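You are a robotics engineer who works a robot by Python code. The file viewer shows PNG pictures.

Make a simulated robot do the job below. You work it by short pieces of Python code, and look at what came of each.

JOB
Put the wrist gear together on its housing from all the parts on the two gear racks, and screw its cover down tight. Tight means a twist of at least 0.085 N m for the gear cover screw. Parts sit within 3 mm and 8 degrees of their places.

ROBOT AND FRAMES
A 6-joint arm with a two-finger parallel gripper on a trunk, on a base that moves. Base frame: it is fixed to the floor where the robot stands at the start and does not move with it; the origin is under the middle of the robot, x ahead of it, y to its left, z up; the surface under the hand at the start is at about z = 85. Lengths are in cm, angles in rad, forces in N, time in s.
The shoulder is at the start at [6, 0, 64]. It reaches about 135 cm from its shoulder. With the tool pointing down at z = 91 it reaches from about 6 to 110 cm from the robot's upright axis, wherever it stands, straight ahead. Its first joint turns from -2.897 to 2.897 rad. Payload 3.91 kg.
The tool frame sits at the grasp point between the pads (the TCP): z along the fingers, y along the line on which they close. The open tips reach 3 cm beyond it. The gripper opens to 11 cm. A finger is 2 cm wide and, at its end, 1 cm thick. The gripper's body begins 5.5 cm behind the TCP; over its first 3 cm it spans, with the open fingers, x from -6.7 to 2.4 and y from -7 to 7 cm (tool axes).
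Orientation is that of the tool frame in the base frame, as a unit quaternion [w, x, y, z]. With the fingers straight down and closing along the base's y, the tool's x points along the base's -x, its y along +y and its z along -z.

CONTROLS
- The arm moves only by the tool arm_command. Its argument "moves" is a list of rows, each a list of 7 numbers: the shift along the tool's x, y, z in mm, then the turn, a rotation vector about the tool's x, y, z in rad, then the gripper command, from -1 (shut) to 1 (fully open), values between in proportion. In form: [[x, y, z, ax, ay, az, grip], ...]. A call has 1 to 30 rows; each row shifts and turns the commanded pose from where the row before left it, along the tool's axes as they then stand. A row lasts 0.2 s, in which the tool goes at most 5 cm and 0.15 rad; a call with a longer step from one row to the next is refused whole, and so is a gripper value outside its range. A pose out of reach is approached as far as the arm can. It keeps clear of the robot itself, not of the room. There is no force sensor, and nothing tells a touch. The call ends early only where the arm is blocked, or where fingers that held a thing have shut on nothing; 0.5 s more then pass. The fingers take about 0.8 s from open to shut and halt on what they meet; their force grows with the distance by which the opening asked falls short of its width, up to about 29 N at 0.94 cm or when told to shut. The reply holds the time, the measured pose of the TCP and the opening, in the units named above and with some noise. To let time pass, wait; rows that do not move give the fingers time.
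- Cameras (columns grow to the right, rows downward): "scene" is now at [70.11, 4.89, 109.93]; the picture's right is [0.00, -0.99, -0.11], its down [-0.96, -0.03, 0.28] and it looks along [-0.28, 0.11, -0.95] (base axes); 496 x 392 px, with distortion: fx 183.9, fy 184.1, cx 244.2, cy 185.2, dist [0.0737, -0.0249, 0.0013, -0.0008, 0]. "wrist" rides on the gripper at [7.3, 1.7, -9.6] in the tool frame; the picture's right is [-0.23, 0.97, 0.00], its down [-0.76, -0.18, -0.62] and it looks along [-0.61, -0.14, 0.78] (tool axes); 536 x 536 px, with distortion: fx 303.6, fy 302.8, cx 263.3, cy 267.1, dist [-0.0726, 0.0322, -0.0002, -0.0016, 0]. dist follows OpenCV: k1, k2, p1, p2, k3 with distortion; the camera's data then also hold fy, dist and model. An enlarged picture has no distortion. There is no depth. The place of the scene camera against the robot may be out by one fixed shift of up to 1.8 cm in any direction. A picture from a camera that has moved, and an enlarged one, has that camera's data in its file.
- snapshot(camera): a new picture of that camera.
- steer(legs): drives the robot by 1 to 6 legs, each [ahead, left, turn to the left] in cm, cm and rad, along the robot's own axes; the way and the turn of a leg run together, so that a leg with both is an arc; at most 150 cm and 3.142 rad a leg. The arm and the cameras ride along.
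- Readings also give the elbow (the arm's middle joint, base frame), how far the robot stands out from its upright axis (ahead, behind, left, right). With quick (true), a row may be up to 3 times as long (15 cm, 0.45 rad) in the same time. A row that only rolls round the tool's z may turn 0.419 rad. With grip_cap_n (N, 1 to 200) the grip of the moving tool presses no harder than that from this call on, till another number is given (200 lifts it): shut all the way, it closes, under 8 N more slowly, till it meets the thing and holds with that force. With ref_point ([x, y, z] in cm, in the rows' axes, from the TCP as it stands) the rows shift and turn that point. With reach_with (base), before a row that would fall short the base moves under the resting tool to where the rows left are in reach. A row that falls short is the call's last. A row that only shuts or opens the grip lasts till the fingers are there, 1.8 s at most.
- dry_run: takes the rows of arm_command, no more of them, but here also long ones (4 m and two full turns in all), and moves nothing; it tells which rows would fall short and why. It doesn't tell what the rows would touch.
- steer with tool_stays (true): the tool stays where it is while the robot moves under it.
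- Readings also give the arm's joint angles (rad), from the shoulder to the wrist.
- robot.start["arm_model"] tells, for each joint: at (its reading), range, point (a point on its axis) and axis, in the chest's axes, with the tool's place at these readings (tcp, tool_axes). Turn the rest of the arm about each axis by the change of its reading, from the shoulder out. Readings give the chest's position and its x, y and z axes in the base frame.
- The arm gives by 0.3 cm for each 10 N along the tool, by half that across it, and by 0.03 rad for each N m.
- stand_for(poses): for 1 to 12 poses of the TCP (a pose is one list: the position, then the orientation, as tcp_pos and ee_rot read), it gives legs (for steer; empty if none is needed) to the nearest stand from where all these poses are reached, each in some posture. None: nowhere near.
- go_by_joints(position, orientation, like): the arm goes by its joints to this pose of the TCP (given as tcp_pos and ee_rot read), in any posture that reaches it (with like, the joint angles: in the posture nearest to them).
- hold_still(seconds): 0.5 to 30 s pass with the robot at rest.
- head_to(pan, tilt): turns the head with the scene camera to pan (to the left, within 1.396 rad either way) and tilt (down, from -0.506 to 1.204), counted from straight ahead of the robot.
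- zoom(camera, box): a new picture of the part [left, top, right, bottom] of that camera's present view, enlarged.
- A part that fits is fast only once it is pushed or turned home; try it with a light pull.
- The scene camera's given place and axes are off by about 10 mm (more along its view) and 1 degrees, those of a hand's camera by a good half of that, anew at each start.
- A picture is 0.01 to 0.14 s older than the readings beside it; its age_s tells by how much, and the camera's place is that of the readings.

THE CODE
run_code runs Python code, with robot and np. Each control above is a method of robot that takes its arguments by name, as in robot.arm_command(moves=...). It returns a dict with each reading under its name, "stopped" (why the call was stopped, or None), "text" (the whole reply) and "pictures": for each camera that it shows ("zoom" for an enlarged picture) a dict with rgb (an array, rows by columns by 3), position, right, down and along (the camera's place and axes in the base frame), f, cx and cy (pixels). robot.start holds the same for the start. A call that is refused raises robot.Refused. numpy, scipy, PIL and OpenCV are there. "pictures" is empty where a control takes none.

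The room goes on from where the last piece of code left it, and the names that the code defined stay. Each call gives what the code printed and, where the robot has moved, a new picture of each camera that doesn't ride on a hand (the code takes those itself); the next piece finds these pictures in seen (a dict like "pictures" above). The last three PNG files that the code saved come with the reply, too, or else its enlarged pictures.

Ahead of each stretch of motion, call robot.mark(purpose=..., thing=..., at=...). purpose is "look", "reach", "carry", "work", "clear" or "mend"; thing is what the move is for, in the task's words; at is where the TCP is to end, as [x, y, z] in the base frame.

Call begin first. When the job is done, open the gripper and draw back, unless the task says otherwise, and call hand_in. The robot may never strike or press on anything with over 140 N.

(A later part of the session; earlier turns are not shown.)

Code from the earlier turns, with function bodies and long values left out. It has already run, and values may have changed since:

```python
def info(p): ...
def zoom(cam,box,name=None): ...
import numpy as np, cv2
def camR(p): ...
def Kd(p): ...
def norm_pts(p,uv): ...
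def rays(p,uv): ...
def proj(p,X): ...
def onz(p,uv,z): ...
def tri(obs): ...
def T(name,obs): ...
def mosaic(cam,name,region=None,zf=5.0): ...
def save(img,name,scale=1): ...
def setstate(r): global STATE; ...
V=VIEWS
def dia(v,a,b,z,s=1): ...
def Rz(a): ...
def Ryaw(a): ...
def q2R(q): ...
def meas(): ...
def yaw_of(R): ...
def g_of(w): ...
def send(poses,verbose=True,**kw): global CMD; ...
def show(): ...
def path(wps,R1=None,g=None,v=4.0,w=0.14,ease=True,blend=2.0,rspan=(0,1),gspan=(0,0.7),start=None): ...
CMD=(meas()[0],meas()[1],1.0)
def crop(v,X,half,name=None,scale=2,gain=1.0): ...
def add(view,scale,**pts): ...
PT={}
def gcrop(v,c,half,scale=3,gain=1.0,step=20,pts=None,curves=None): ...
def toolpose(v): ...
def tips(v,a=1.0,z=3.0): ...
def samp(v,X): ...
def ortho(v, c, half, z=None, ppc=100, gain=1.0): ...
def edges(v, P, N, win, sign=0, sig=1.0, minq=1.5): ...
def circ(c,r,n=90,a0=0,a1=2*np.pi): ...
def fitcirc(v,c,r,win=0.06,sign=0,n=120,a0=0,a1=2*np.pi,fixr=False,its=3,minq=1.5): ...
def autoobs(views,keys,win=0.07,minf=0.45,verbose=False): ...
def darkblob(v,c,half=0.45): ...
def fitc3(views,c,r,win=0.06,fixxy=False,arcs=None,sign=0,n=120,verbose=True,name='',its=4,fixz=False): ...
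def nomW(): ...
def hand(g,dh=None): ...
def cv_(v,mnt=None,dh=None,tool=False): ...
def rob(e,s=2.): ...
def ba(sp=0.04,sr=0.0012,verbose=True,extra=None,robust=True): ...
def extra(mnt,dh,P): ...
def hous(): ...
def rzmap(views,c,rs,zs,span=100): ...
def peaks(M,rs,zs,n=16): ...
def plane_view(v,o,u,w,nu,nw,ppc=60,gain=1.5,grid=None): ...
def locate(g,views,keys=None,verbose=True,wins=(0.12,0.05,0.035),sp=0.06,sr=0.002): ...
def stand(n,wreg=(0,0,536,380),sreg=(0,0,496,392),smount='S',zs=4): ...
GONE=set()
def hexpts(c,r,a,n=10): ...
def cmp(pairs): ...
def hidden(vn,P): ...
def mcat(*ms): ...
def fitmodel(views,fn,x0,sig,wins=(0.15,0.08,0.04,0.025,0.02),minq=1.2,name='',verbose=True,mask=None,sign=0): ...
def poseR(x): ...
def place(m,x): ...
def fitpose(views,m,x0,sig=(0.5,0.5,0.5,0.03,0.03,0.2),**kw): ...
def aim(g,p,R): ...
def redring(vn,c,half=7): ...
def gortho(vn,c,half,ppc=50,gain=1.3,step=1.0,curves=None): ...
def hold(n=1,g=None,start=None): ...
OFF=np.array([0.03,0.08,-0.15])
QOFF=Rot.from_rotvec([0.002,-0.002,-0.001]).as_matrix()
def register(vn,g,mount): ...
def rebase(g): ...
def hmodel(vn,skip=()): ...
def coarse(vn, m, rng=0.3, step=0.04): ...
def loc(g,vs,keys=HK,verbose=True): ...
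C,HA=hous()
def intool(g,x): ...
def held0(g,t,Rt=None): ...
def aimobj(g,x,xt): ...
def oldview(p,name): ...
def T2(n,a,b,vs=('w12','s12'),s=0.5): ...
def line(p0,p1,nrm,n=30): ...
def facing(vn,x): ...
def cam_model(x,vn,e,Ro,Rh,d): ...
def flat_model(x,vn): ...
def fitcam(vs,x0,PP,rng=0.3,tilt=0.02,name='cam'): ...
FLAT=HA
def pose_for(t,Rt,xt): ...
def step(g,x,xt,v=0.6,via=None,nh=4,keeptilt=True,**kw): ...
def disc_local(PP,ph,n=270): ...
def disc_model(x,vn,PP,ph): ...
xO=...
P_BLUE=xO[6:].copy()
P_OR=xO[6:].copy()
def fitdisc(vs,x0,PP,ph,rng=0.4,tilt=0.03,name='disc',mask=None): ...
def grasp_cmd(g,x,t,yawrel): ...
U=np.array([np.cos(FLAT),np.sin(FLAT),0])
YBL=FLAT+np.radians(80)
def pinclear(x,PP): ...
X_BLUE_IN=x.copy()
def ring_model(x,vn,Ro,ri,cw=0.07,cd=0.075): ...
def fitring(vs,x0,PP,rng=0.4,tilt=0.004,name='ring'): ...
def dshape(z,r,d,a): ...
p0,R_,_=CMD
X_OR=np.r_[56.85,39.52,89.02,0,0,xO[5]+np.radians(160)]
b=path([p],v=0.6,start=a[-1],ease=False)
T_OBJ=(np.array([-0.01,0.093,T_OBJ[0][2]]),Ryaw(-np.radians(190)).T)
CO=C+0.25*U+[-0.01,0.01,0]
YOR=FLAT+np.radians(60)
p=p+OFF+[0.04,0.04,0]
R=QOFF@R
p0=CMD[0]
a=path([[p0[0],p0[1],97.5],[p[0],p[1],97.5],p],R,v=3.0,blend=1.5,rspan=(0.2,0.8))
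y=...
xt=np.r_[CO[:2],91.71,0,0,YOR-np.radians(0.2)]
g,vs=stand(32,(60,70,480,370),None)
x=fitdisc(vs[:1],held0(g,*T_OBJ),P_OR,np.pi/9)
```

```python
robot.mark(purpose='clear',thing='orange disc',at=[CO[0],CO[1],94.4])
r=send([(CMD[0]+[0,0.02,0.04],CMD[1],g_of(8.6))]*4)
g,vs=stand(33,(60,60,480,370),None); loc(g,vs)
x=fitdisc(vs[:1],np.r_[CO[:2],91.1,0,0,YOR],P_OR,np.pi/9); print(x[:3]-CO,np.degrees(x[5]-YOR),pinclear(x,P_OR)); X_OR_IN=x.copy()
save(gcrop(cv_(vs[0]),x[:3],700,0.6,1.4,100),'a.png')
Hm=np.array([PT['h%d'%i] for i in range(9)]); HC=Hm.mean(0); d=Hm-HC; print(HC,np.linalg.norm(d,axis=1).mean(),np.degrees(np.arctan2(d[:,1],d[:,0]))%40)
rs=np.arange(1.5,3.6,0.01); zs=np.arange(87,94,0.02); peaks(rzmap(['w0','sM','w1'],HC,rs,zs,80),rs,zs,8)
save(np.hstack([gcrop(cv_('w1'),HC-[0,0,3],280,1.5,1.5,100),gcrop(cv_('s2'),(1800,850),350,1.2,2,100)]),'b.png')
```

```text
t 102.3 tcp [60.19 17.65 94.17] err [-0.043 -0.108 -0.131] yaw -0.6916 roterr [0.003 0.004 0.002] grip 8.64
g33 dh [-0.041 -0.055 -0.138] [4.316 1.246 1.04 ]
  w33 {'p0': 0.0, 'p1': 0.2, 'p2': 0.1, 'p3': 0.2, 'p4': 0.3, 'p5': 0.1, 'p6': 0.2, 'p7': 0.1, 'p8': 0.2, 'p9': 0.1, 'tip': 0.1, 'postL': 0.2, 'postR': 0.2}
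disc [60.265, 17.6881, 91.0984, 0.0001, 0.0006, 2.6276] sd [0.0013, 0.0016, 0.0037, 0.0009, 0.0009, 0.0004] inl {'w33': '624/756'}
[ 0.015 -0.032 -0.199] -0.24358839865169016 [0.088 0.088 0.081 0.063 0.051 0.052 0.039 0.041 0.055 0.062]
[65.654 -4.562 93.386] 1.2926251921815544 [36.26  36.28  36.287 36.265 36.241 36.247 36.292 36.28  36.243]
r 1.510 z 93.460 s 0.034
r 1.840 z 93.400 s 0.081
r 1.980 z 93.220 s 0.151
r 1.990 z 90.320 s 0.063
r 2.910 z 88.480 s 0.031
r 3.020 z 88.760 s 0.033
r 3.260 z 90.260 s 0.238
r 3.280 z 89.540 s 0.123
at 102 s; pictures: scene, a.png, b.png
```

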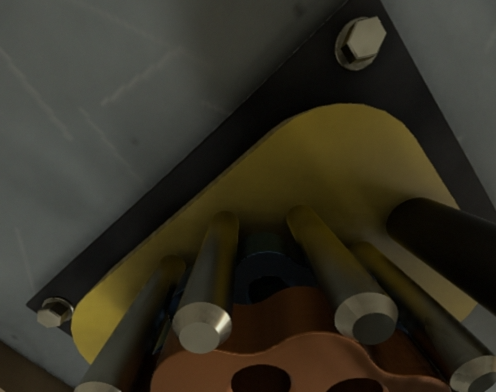

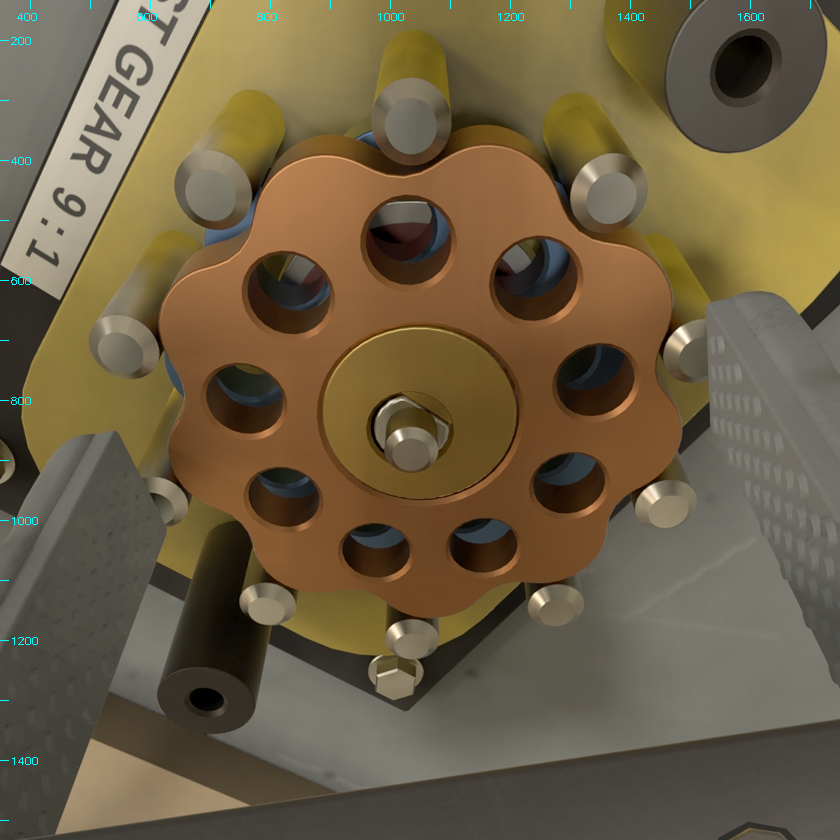

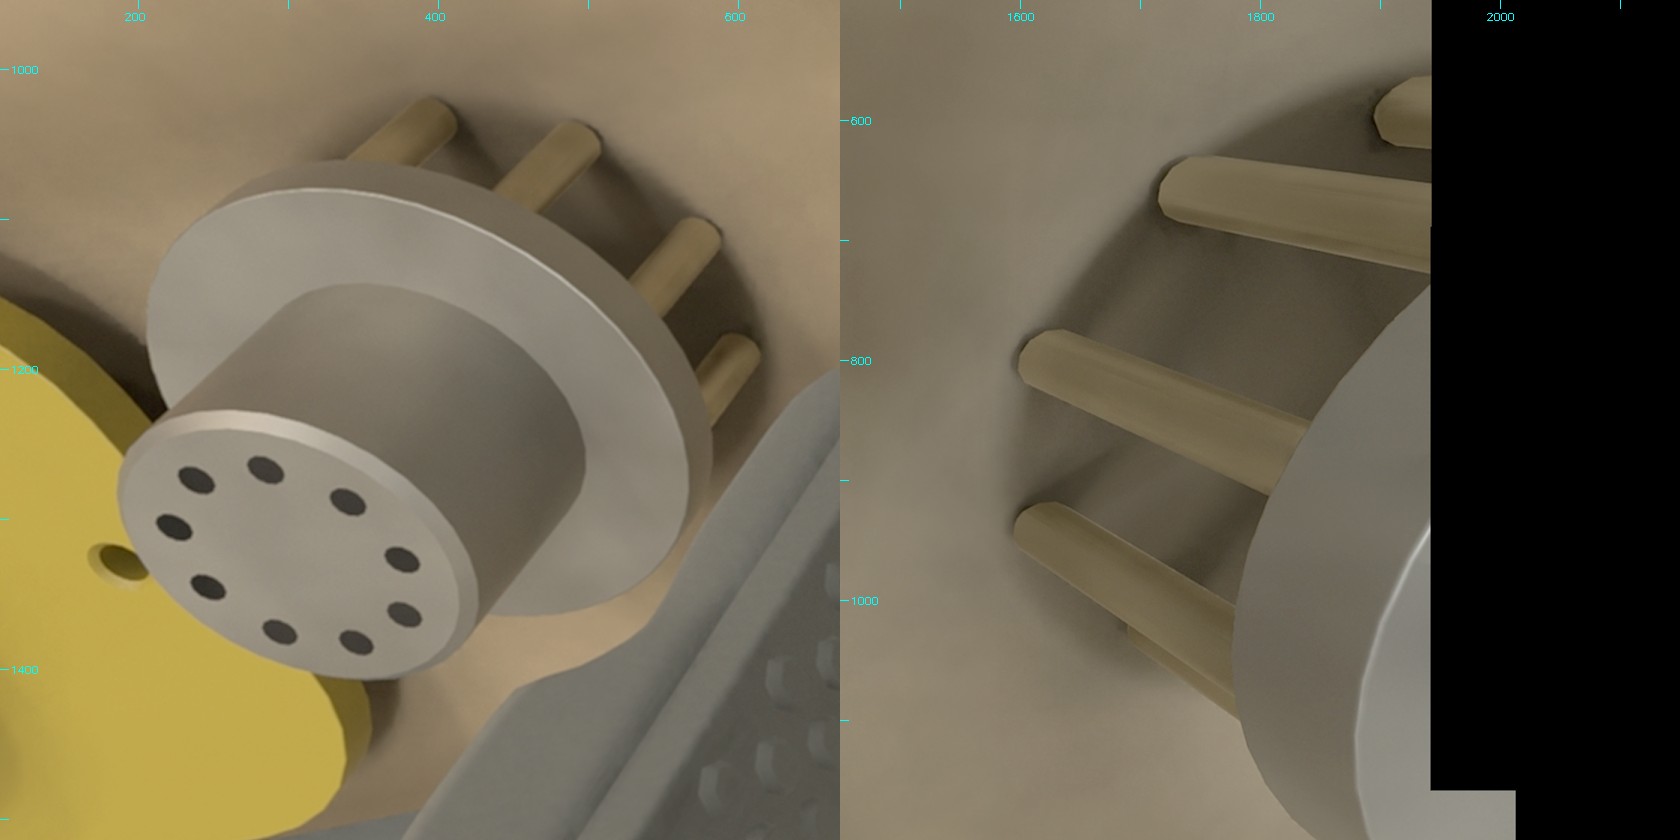

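```python
def cyl_sil(vn,c,r,z0,z1,n=10,R=None):
    # silhouette lines of a cylinder with axis point c, axis R[:,2]
    ax=np.array([0,0,1.]) if R is None else R[:,2]; d=cv_(vn)['position']-c; d=d-ax*(d@ax); D=np.linalg.norm(d); d/=D; t=np.cross(ax,d); ms=[]
    for s in(1,-1):
        nn=d*(r/D)+s*t*np.sqrt(1-(r/D)**2); ms.append(line(c+nn*r+ax*z0,c+nn*r+ax*z1,nn,n))
    return mcat(*ms)
def pins_model(x,vn):
    o=cv_(vn)['position']; ms=[]
    for k in range(9):
        a0=np.radians(36.27+40*k)
        if np.cos(a0-np.arctan2(o[1]-HC[1],o[0]-HC[0]))<0.35: continue
        a=a0+x[0]; ms.append(cyl_sil(vn,np.array([HC[0]+x[1]*np.cos(a),HC[1]+x[1]*np.sin(a),87.0]),x[2],0.3,1.2))
    return mcat(*ms)
save(np.hstack([gcrop(cv_('w1'),HC-[0,0,5],220,1.9,1.5,100,curves=[pins_model([0,2.68,0.29],'w1')[0]])[:836],gcrop(cv_('s2'),(1750,800),220,1.9,2,100,curves=[pins_model([0,2.68,0.29],'s2')[0]])[:836]]),'a.png')
```

```text
at 102 s; pictures: a.png
```

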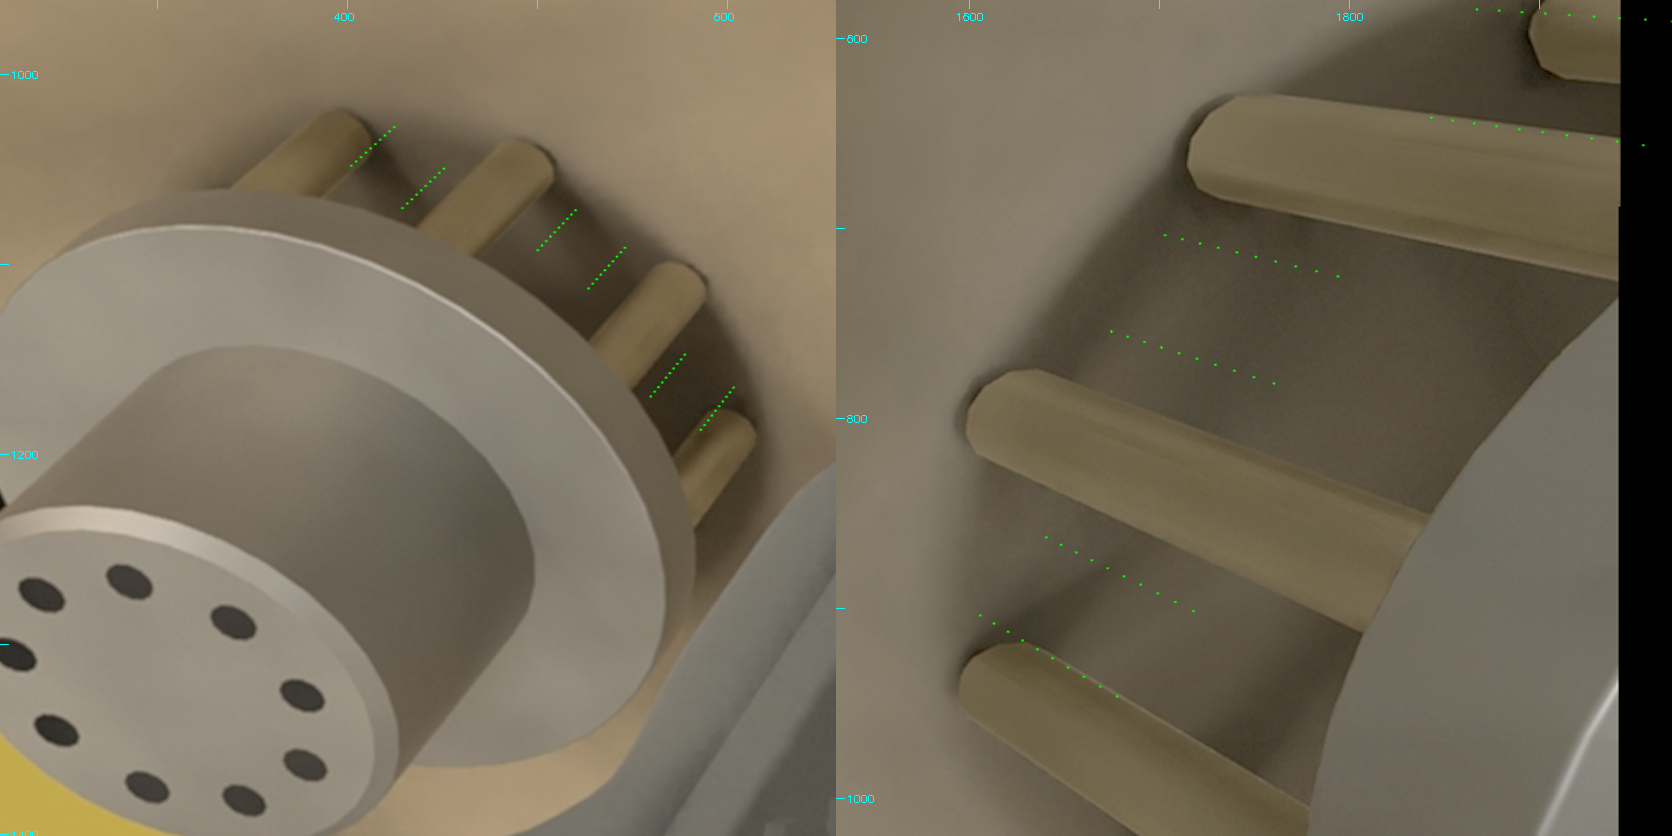

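```python
def pins_model(x,vn):
    o=cv_(vn)['position']; ms=[]
    for k in range(9):
        a0=np.radians(16.27+40*k)
        if np.cos(a0-np.arctan2(o[1]-HC[1],o[0]-HC[0]))<0.3: continue
        a=a0+x[0]; ms.append(cyl_sil(vn,np.array([HC[0]+x[1]*np.cos(a),HC[1]+x[1]*np.sin(a),87.0]),x[2],0.3,1.2))
    return mcat(*ms)
xp=fitmodel(['w1','s1','s2'],pins_model,[0,2.68,0.29],[.1,.1,.1],wins=(0.08,0.05,0.03,0.02),name='pins'); print(np.degrees(xp[0]))
def holes(x,ph): return np.array([x[:2]+2.682*np.array([np.cos(x[5]+ph+k*2*np.pi/9),np.sin(x[5]+ph+k*2*np.pi/9)]) for k in range(9)])
def hubclear(c,a):
    P=np.array([c[:2]+xp[1]*np.array([np.cos(a+k*2*np.pi/9),np.sin(a+k*2*np.pi/9)]) for k in range(9)])
    return [round(float((0.575-xp[2]-np.linalg.norm(P[:,None]-H[None],axis=2).min(1)).min()),3) for H in (holes(X_OR_IN,np.pi/9),holes(X_BLUE_IN,0))]
y=fitdisc(['w27'],X_BLUE_IN,P_BLUE,0,rng=0.05); print(y[:3]-X_BLUE_IN[:3],np.degrees(y[5]-YBL))
for da in [-1.5,-1,-0.6,-0.3,0,0.5]: print(da,hubclear(C,FLAT+np.radians(da)))
# key and its block
print(tri([(cv_('w0'),np.array((789,714))*2),(cv_('w1'),np.array((549,824))*2)]))
print(onz(cv_('w0'),np.array([(712,826),(902,795)])*2,100))
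```

```text
pins [-0.0026, 2.6806, 0.2996] sd [0.0006, 0.0016, 0.0011] inl {'w1': '49/80', 's1': '62/80', 's2': '52/80'}
-0.1489587986458827
disc [60.2571, 17.2641, 89.3112, 0.0031, 0.0023, 2.9649] sd [0.0014, 0.0024, 0.0058, 0.0014, 0.0014, 0.0005] inl {'w27': '328/583'}
[-0.     0.007  0.003] -0.9154385567581027
-1.5 [-0.01, 0.046]
-1 [0.013, 0.069]
-0.6 [0.031, 0.057]
-0.3 [0.045, 0.043]
0 [0.036, 0.03]
0.5 [0.013, 0.007]
(array([80.155,  4.846, 90.292]), [0.011431571611307152, 0.011431571611336415])
[[ 76.445   1.546 100.   ]
 [ 76.362   8.311 100.   ]]
at 102 s; pictures: none, as the robot has not moved
```

```python
def hub_local(vn,x):
    a=facing(vn,x); ms=[circ([1.2926*np.cos(k*2*np.pi/9),1.2926*np.sin(k*2*np.pi/9),0],RH,24) for k in range(9)]
    ms+=[circ([0,0,-3.11],3.27,60,a-1.5,a+1.5)]
    return mcat(*ms)
o=fitcirc(cv_('sR'),PT['h0'],0.2,0.04); RH=o[1]; print(RH)
def hub_model(x,vn):
    if V[vn]['cam']=='wrist': return place(hub_local(vn,x),x)
    R=poseR(x); a=facing(vn,x); ms=[]
    for k in range(9):
        t=np.radians(20+40*k)
        if np.cos(t-a)>0.3: ms.append(cyl_sil(vn,x[:3]+R@[2.681*np.cos(t),2.681*np.sin(t),-6.45],0.299,0.25,1.3,R=R))
    return mcat(*ms)
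def fithub(vs,x0,rng=0.4,tilt=0.03):
    x0=np.array(x0,float); x0[:3]+=coarse(vs[0],hub_model(x0,vs[0]),rng,0.04)
    return fitmodel(vs,hub_model,x0,[.5,.5,.5,tilt,tilt,.2],wins=(0.08,0.05,0.03,0.02),name='hub')
X_HUB=np.r_[HC,0,0,np.radians(36.27)]
robot.mark(purpose='reach',thing='output hub',at=[HC[0],HC[1],94.0])
p0=CMD[0]; p=HC+[0,0,0.65]+OFF
a=path([[p0[0],p0[1],98.3],[p[0],p[1],98.6],p+[0,0,2.2]],QOFF@Ryaw(np.radians(-25)),g_of(5.6),v=3.0,blend=1.8,rspan=(0.15,0.85),gspan=(0.15,0.65)); b=path([p],v=0.8,start=a[-1],ease=False)
r=send(a+b+hold(3,start=b[-1]))
g,vs=stand(34,(150,130,410,360),(100,200,400,392))
x=fithub(vs[:1],X_HUB); x=fithub(vs,x,0.01); T_OBJ=intool(g,x); print(T_OBJ[0],np.degrees(x[5]),T_OBJ[1][:,2])
save(np.hstack([gcrop(cv_(vs[0]),x[:3]-[0,0,1.5],550,0.7,1.4,100,curves=[hub_model(x,vs[0])[0]]),gcrop(cv_(vs[1]),x[:3]-[0,0,6],550,0.7,1.8,100,curves=[hub_model(x,vs[1])[0]])]),'a.png')
```

```text
0.19696651937653675
t 106.2 tcp [65.67 -4.58 93.81] err [-0.014 -0.098 -0.076] yaw -0.4376 roterr [ 0.004  0.001 -0.   ] grip 5.64
hub [65.6955, -4.542, 93.3755, -0.01, -0.0031, 0.6335] sd [0.0031, 0.0026, 0.0057, 0.0011, 0.0011, 0.001] inl {'w34': '264/267'}
hub [65.6934, -4.5403, 93.3799, -0.0064, -0.0039, 0.6345] sd [0.0032, 0.0028, 0.0059, 0.0006, 0.0009, 0.0008] inl {'w34': '248/267', 's34': '57/60'}
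[-0.026  0.036  0.656] 36.35515216135265 [ 0.006  0.004 -1.   ]
at 106 s; pictures: scene, a.png
```

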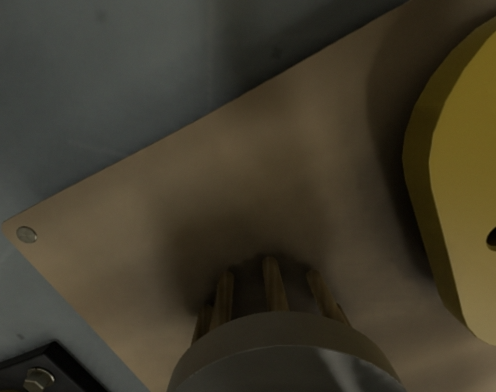

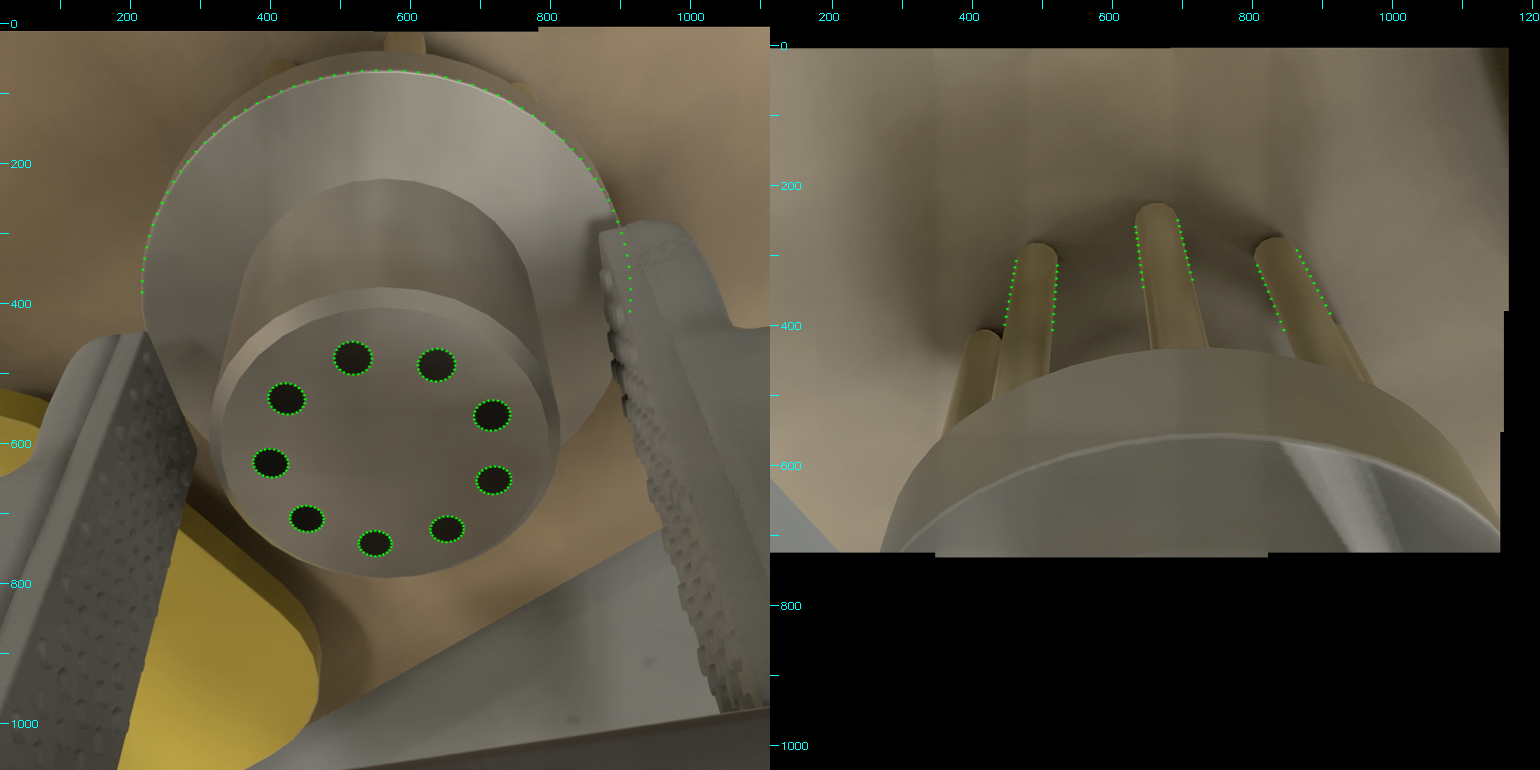

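```python
r=send(hold(1,-1.),grip_cap_n=28)
T_OBJ=(T_OBJ[0]*[1,0,1],T_OBJ[1])
YH=FLAT-np.radians(60.25)
robot.mark(purpose='carry',thing='output hub',at=[C[0],C[1],95.6])
p,R=pose_for(*T_OBJ,np.r_[C[:2],97.95,0,0,YH]); p=p+OFF+[0.04,0.04,0]; R=QOFF@R; print(p,np.degrees(yaw_of(R)))
p0=CMD[0]
a=path([[p0[0],p0[1],101.0],[p[0],p[1],101.0],p],R,v=2.6,blend=1.3,rspan=(0.2,0.8))
r=send(a+hold(4,start=a[-1]))
g,vs=stand(35,(90,40,450,340),(60,130,440,392),zs=5); GONE|={'h%d'%i for i in range(9)}|{'tip'}; loc(g,vs)
x=fithub(vs,held0(g,*T_OBJ),0.1)
def hubrep(g,x):
    b=x[:3]+poseR(x)@[0,0,-6.45]; print('tool',intool(g,x)[0],'top',x[:3]-C,'bottom',b-C,'tilt',x[3:5],'dyaw',np.degrees(x[5]-YH))
hubrep(g,x)
save(np.hstack([gcrop(cv_(vs[0]),x[:3]-[0,0,3.5],750,0.55,1.4,100,curves=[hub_model(x,vs[0])[0]]),gcrop(cv_(vs[1]),x[:3]-[0,0,6],750,0.55,1.8,100,curves=[hub_model(x,vs[1])[0]])]),'a.png')
```

```text
t 107.2 tcp [65.63 -4.6  93.81] err [-0.054 -0.118 -0.076] yaw -0.4376 roterr [ 0.002  0.001 -0.   ] grip 3.94
[60.313 17.59  98.456] -30.868943328862525
t 111.3 tcp [60.24 17.64 98.47] err [-0.073  0.05   0.014] yaw -0.5365 roterr [-0.004 -0.     0.002] grip 3.94
g35 dh [ 0.019  0.094 -0.037] [ 0.953 -1.064  2.006]
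  w35 {'p0': 0.6, 'p1': 0.4, 'p2': 0.4, 'p3': 0.5, 'p4': 0.6, 'p9': 0.5, 'postL': 0.9}
  s35 {'p4': 0.9, 'p5': 0.9, 'p6': 0.8, 'p7': 0.5, 'p8': 0.2, 'p9': 0.3, 'postL': 0.2}
hub [60.3325, 17.5964, 97.9122, 0.0006, -0.0021, 0.5349] sd [0.0029, 0.0029, 0.0058, 0.0007, 0.0009, 0.0008] inl {'w35': '261/272', 's35': '46/60'}
tool [-0.034  0.006  0.657] top [0.069 0.136 6.614] bottom [0.082 0.14  0.164] tilt [ 0.001 -0.002] dyaw 0.1063659103373269
at 111 s; pictures: scene, a.png
```

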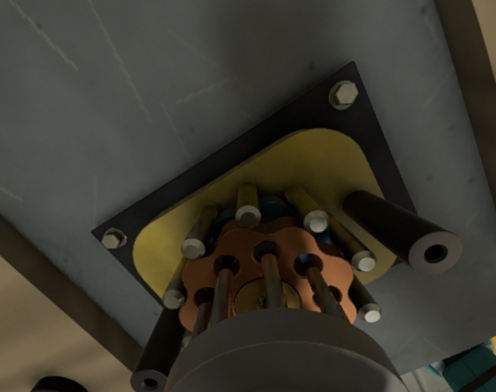

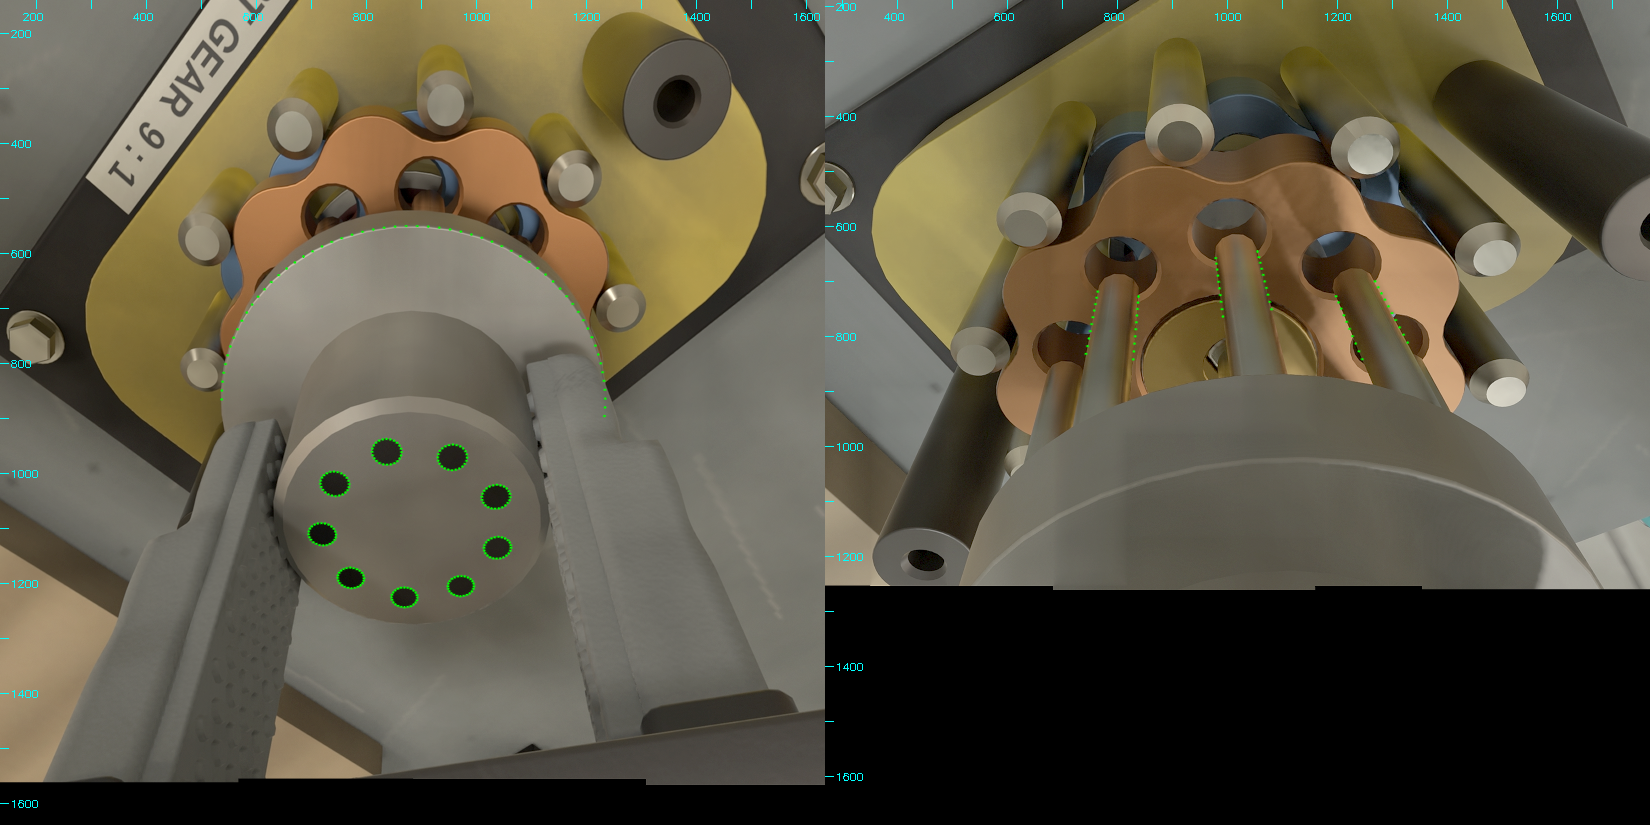

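```python
r=step(g,x,np.r_[C[0]+0.01,C[1]+0.05,89.52+6.45,0,0,YH],via=1.75,v=0.45)
g,vs=stand(36,(70,50,470,350),(60,130,440,392),zs=5); loc(g,vs)
x=fithub(vs[:1],held0(g,*T_OBJ),0.1); hubrep(g,x)
save(np.hstack([gcrop(cv_(vs[0]),x[:3]-[0,0,3.5],750,0.55,1.4,100),gcrop(cv_(vs[1]),x[:3]-[0,0,7],750,0.55,1.8,100)]),'a.png')
```

```text
t 113.4 tcp [60.22 17.52 96.44] err [-0.034  0.016 -0.074] yaw -0.5365 roterr [-0.004 -0.     0.004] grip 3.94
g36 dh [-0.018  0.075 -0.078] [ 1.02  -0.967  3.959]
  w36 {'p0': 0.8, 'p1': 0.5, 'p2': 0.6, 'p3': 0.7, 'p4': 0.8, 'p9': 0.6, 'postL': 1.3}
  s36 {'p4': 1.3, 'p5': 1.4, 'p6': 1.0, 'p7': 0.6, 'p8': 0.2, 'p9': 0.4}
hub [60.2371, 17.4911, 95.9274, -0.0014, -0.0011, 0.5342] sd [0.0029, 0.0029, 0.0058, 0.0011, 0.0011, 0.001] inl {'w36': '265/271'}
tool [-0.035  0.006  0.659] top [-0.027  0.031  4.63 ] bottom [-0.019  0.021 -1.82 ] tilt [-0.001 -0.001] dyaw 0.06636251307752664
at 113 s; pictures: scene, a.png
```

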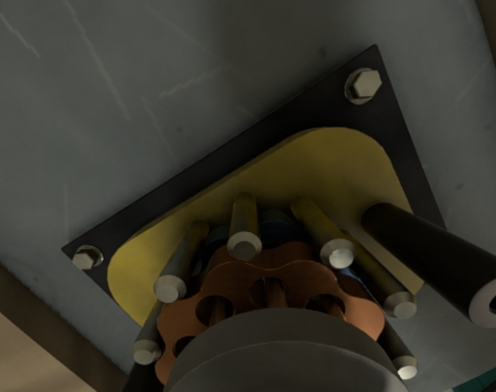

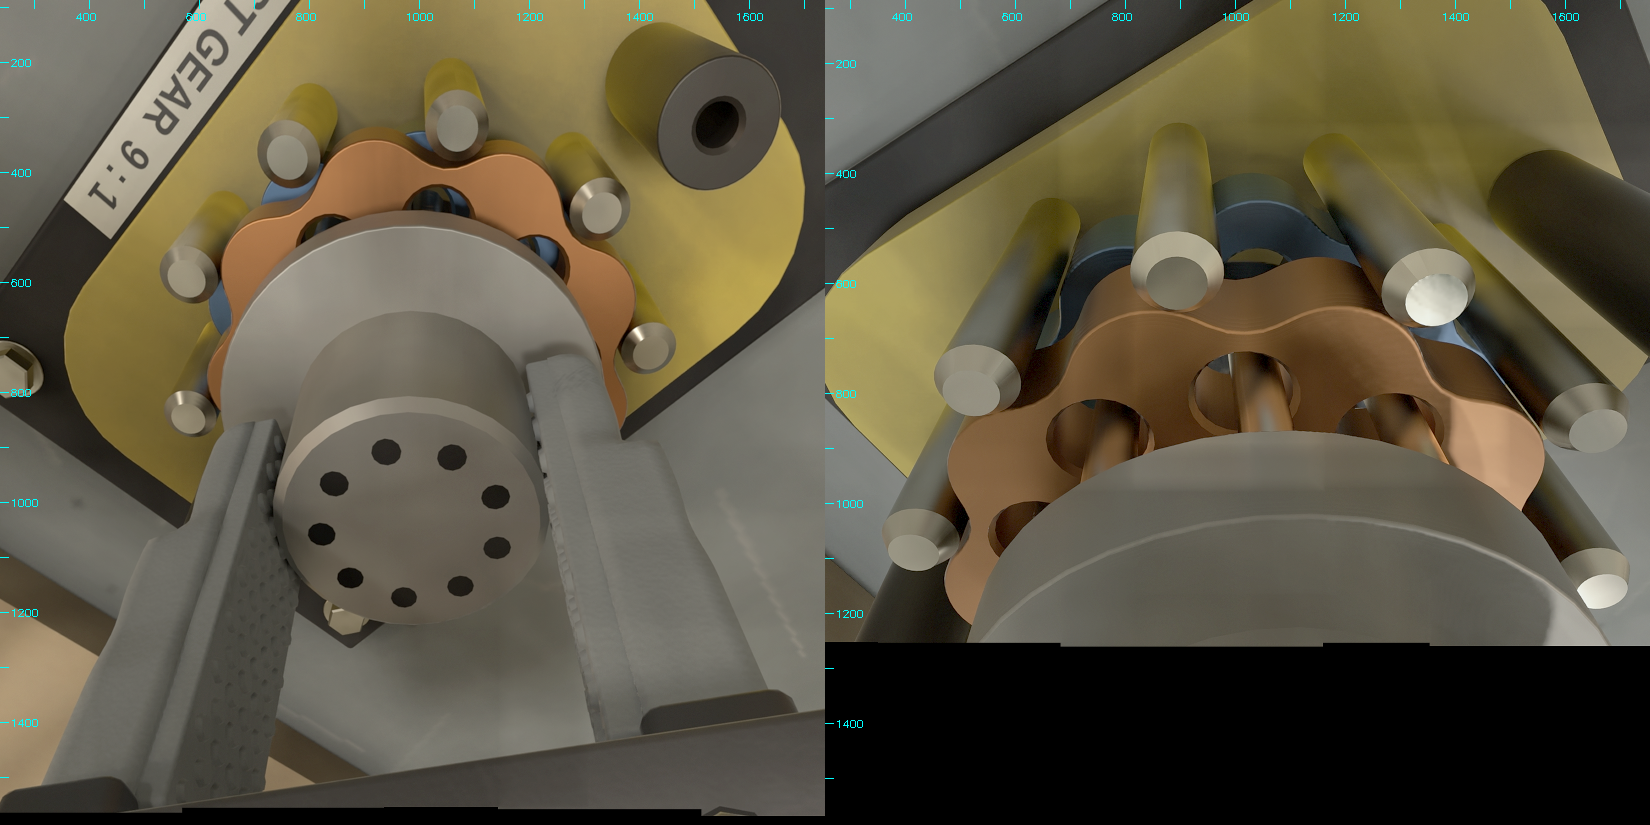

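```python
r=step(g,x,np.r_[C[0]-0.005,C[1]+0.015,94.97-0.12,0,0,x[5]],via=1.0,v=0.3,nh=3)
g,vs=stand(37,(70,50,470,350),None); loc(g,vs)
x=fithub(vs[:1],held0(g,*T_OBJ),0.1); hubrep(g,x)
save(gcrop(cv_(vs[0]),x[:3]-[0,0,3.5],750,0.55,1.4,100),'a.png')
CC=(PT['cH1']+PT['cH2'])/2; d=PT['cH1']-PT['cH2']; print('cover',CC,np.linalg.norm(d),np.degrees(np.arctan2(d[1],d[0])))
rs=np.arange(1.7,3.1,0.01); zs=np.arange(87,92,0.02); peaks(rzmap(['w0','sR'],CC,rs,zs,180),rs,zs,10)
```

```text
t 115.1 tcp [60.21 17.46 95.6 ] err [-0.066 -0.028  0.163] yaw -0.5365 roterr [-0.004 -0.     0.004] grip 3.94
g37 dh [-0.034  0.071  0.028] [-1.419 -0.715  3.329]
  w37 {'p0': 0.0, 'p1': 0.3, 'p2': 0.0, 'p3': 0.1, 'p4': 0.1, 'p9': 0.2, 'postL': 0.2}
hub [60.2434, 17.469, 94.9546, -0.0039, -0.001, 0.5336] sd [0.0028, 0.0029, 0.0057, 0.0011, 0.0011, 0.001] inl {'w37': '267/271'}
tool [-0.035  0.006  0.66 ] top [-0.02   0.009  3.657] bottom [-0.014 -0.017 -2.793] tilt [-0.004 -0.001] dyaw 0.027566188335627913
cover [ 67.714 -18.214  88.727] 12.695587390391553 90.72147693414628
r 1.790 z 88.980 s 0.051
r 1.830 z 88.280 s 0.063
r 1.990 z 88.660 s 0.078
r 2.010 z 90.040 s 0.304
r 2.020 z 88.000 s 0.096
r 2.040 z 88.780 s 0.052
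r 2.090 z 90.140 s 0.103
r 2.180 z 87.760 s 0.054
r 2.670 z 90.080 s 0.120
r 2.690 z 88.780 s 0.051
at 115 s; pictures: scene, a.png
```

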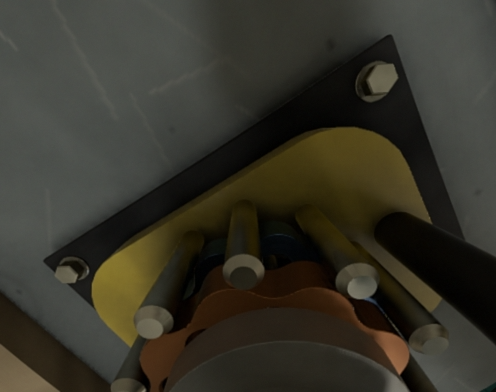

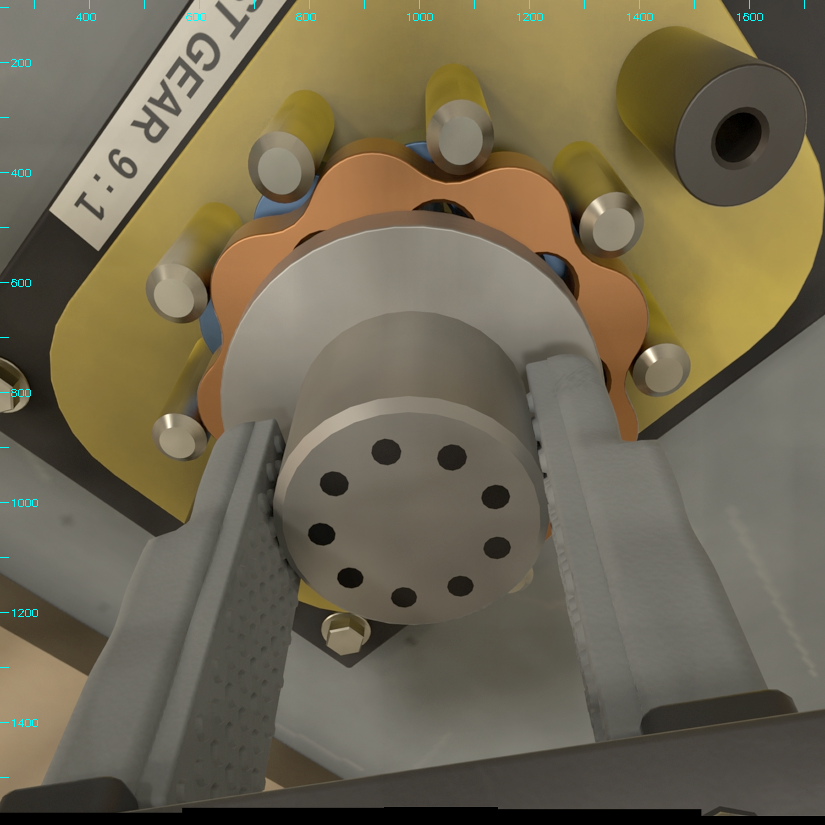

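```python
X_HUB_IN=x.copy()
def rrect(a,b,n=40):
    return mcat(line([-a+3.2,b,0],[a-3.2,b,0],[0,1,0],n),line([-a+3.2,-b,0],[a-3.2,-b,0],[0,-1,0],n),line([a,-b+3.2,0],[a,b-3.2,0],[1,0,0],n//2),line([-a,-b+3.2,0],[-a,b-3.2,0],[-1,0,0],n//2))
def cover_model(x,vn,PP=None):
    hb,rb,ro,hx,rc,a_,b_=P_COV if PP is None else PP; o=poseR(x).T@(cv_(vn)['position']-x[:3]); a=np.arctan2(o[1],o[0])
    ms=[circ([0,0,hb],rb+0.08,60),circ([0,0,hb-0.08],rb,60,a+np.pi-1.5,a+np.pi+1.5),circ([0,0,hb-0.02],ro,60,a-1.4,a+1.4),rrect(a_,b_)]
    for s in(1,-1):
        c=[s*hx,0,0]; a=np.arctan2(o[1],o[0]-c[0]); ms+=[circ(c,rc+0.08,30),circ([c[0],0,-0.08],rc,20,a+np.pi-1.5,a+np.pi+1.5)]
    return place(mcat(*ms),x)
xv=fitmodel(['w0','sR','w1','w2'],lambda x,vn:cover_model(x[:6],vn,x[6:]),np.r_[CC,0,0,np.radians(90.72),1.4,2.01,2.68,6.35,0.35,7.75,5.15],[.2,.2,.2,.002,.002,.02]+[.1]*7,wins=(0.08,0.05,0.03,0.02),name='cover')
P_COV=xv[6:].copy(); X_COV=xv[:6].copy()
def fitcover(vs,x0,rng=0.4,tilt=0.03):
    x0=np.array(x0,float); x0[:3]+=coarse(vs[0],cover_model(x0,vs[0]),rng,0.04)
    return fitmodel(vs,cover_model,x0,[.5,.5,.5,tilt,tilt,.2],wins=(0.08,0.05,0.03,0.02),name='cover')
robot.mark(purpose='clear',thing='output hub',at=[C[0],C[1],99.5])
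p0,R_,_=CMD
r=send([(p0+[0,0.0,0.1],R_,g_of(4.8))]*3,verbose=False)
robot.mark(purpose='reach',thing='gear cover',at=[CC[0],CC[1],91.9])
p=X_COV[:3]+[0,0,3.02+0.25]+OFF
a=path([[p0[0],p0[1],100.2],[p[0],p[1],98.5],p+[0,0,1.8]],QOFF@Ryaw(X_COV[5]-np.pi/2),g_of(6.8),v=3.0,blend=1.5,rspan=(0.15,0.85),gspan=(0.1,0.6)); b=path([p],v=0.7,start=a[-1],ease=False)
r=send(a+b+hold(3,start=b[-1]))
g,vs=stand(38,(60,0,480,370),None)
x=fitcover(vs,X_COV); T_OBJ=intool(g,x); print(T_OBJ[0],np.degrees(x[5]),T_OBJ[1][:,2])
save(gcrop(cv_(vs[0]),x[:3],1000,0.5,1.2,100,curves=[cover_model(x,vs[0])[0]]),'a.png')
```

```text
cover [67.7112, -18.213, 88.7045, -0.002, -0.0013, 1.5841, 1.4083, 2.0178, 2.6625, 6.349, 0.325, 7.7288, 5.1586] sd [0.0008, 0.0021, 0.0023, 0.0004, 0.0005, 0.0002, 0.0035, 0.002, 0.0021, 0.0027, 0.0015, 0.0027, 0.001] inl {'w0': '276/374', 'sR': '306/400', 'w1': '83/400', 'w2': '44/400'}
t 121.7 tcp [ 67.7  -18.44  91.7 ] err [-0.041 -0.307 -0.125] yaw 0.0160 roterr [0.004 0.002 0.004] grip 6.86
cover [67.7207, -18.3113, 88.8621, -0.0084, 0.001, 1.5815] sd [0.0017, 0.0015, 0.0028, 0.0005, 0.0006, 0.0005] inl {'w38': '286/396'}
[-0.008 -0.098  3.112] 90.61379325156433 [-0.001  0.008 -1.   ]
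at 122 s; pictures: scene, a.png
```

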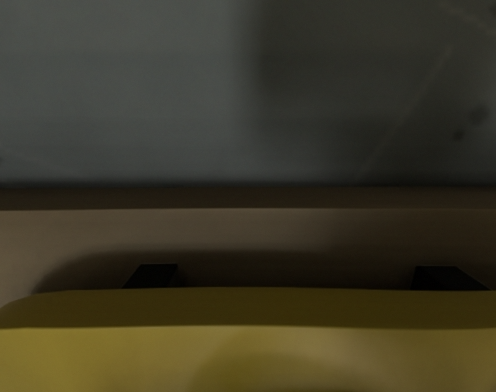

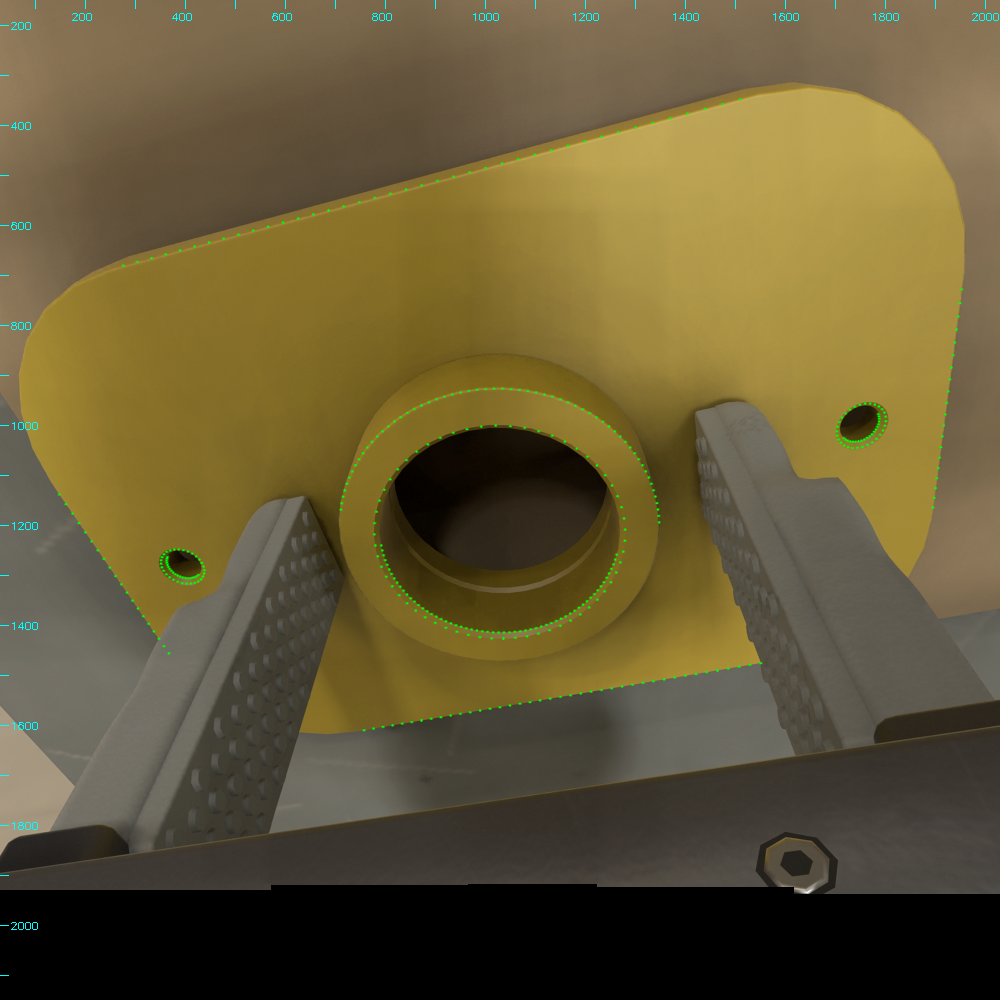

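```python
r=send(hold(1,-1.),grip_cap_n=29)
T_OBJ=(T_OBJ[0]*[1,0,1],Ryaw(-np.pi/2).T)
robot.mark(purpose='carry',thing='gear cover',at=[C[0],C[1],95.9])
p,R=pose_for(*T_OBJ,np.r_[C[:2],96.2,0,0,HA]); p=p+OFF+[0.0,-0.06,0.05]; R=QOFF@R; print(p,np.degrees(yaw_of(R)))
p0=CMD[0]
a=path([[p0[0],p0[1],96.0],[63,0,101.2],[p[0],p[1],101.2],p],R,v=2.4,blend=1.3,rspan=(0.2,0.8))
r=send(a+hold(4,start=a[-1]))
g,vs=stand(39,(40,0,500,370),(0,0,496,392))
save(V[vs[0]]['rgb'],'a.png',0.5); save(V[vs[1]]['rgb'],'b.png',0.5)
save(np.hstack([gortho(vn,[C[0],C[1],85.7],10.5,38) for vn in ['w1','s1']]),'c.png')
```

```text
t 122.7 tcp [ 67.61 -18.16  91.85] err [-0.131 -0.027  0.025] yaw 0.0160 roterr [-0.     0.002  0.004] grip 5.33
[60.285 17.48  99.212] 0.7356362955898268
t 129.3 tcp [60.18 17.34 99.12] err [-0.105 -0.14  -0.092] yaw 0.0160 roterr [0.002 0.002 0.003] grip 5.33
at 129 s; pictures: scene, a.png, b.png, c.png
```

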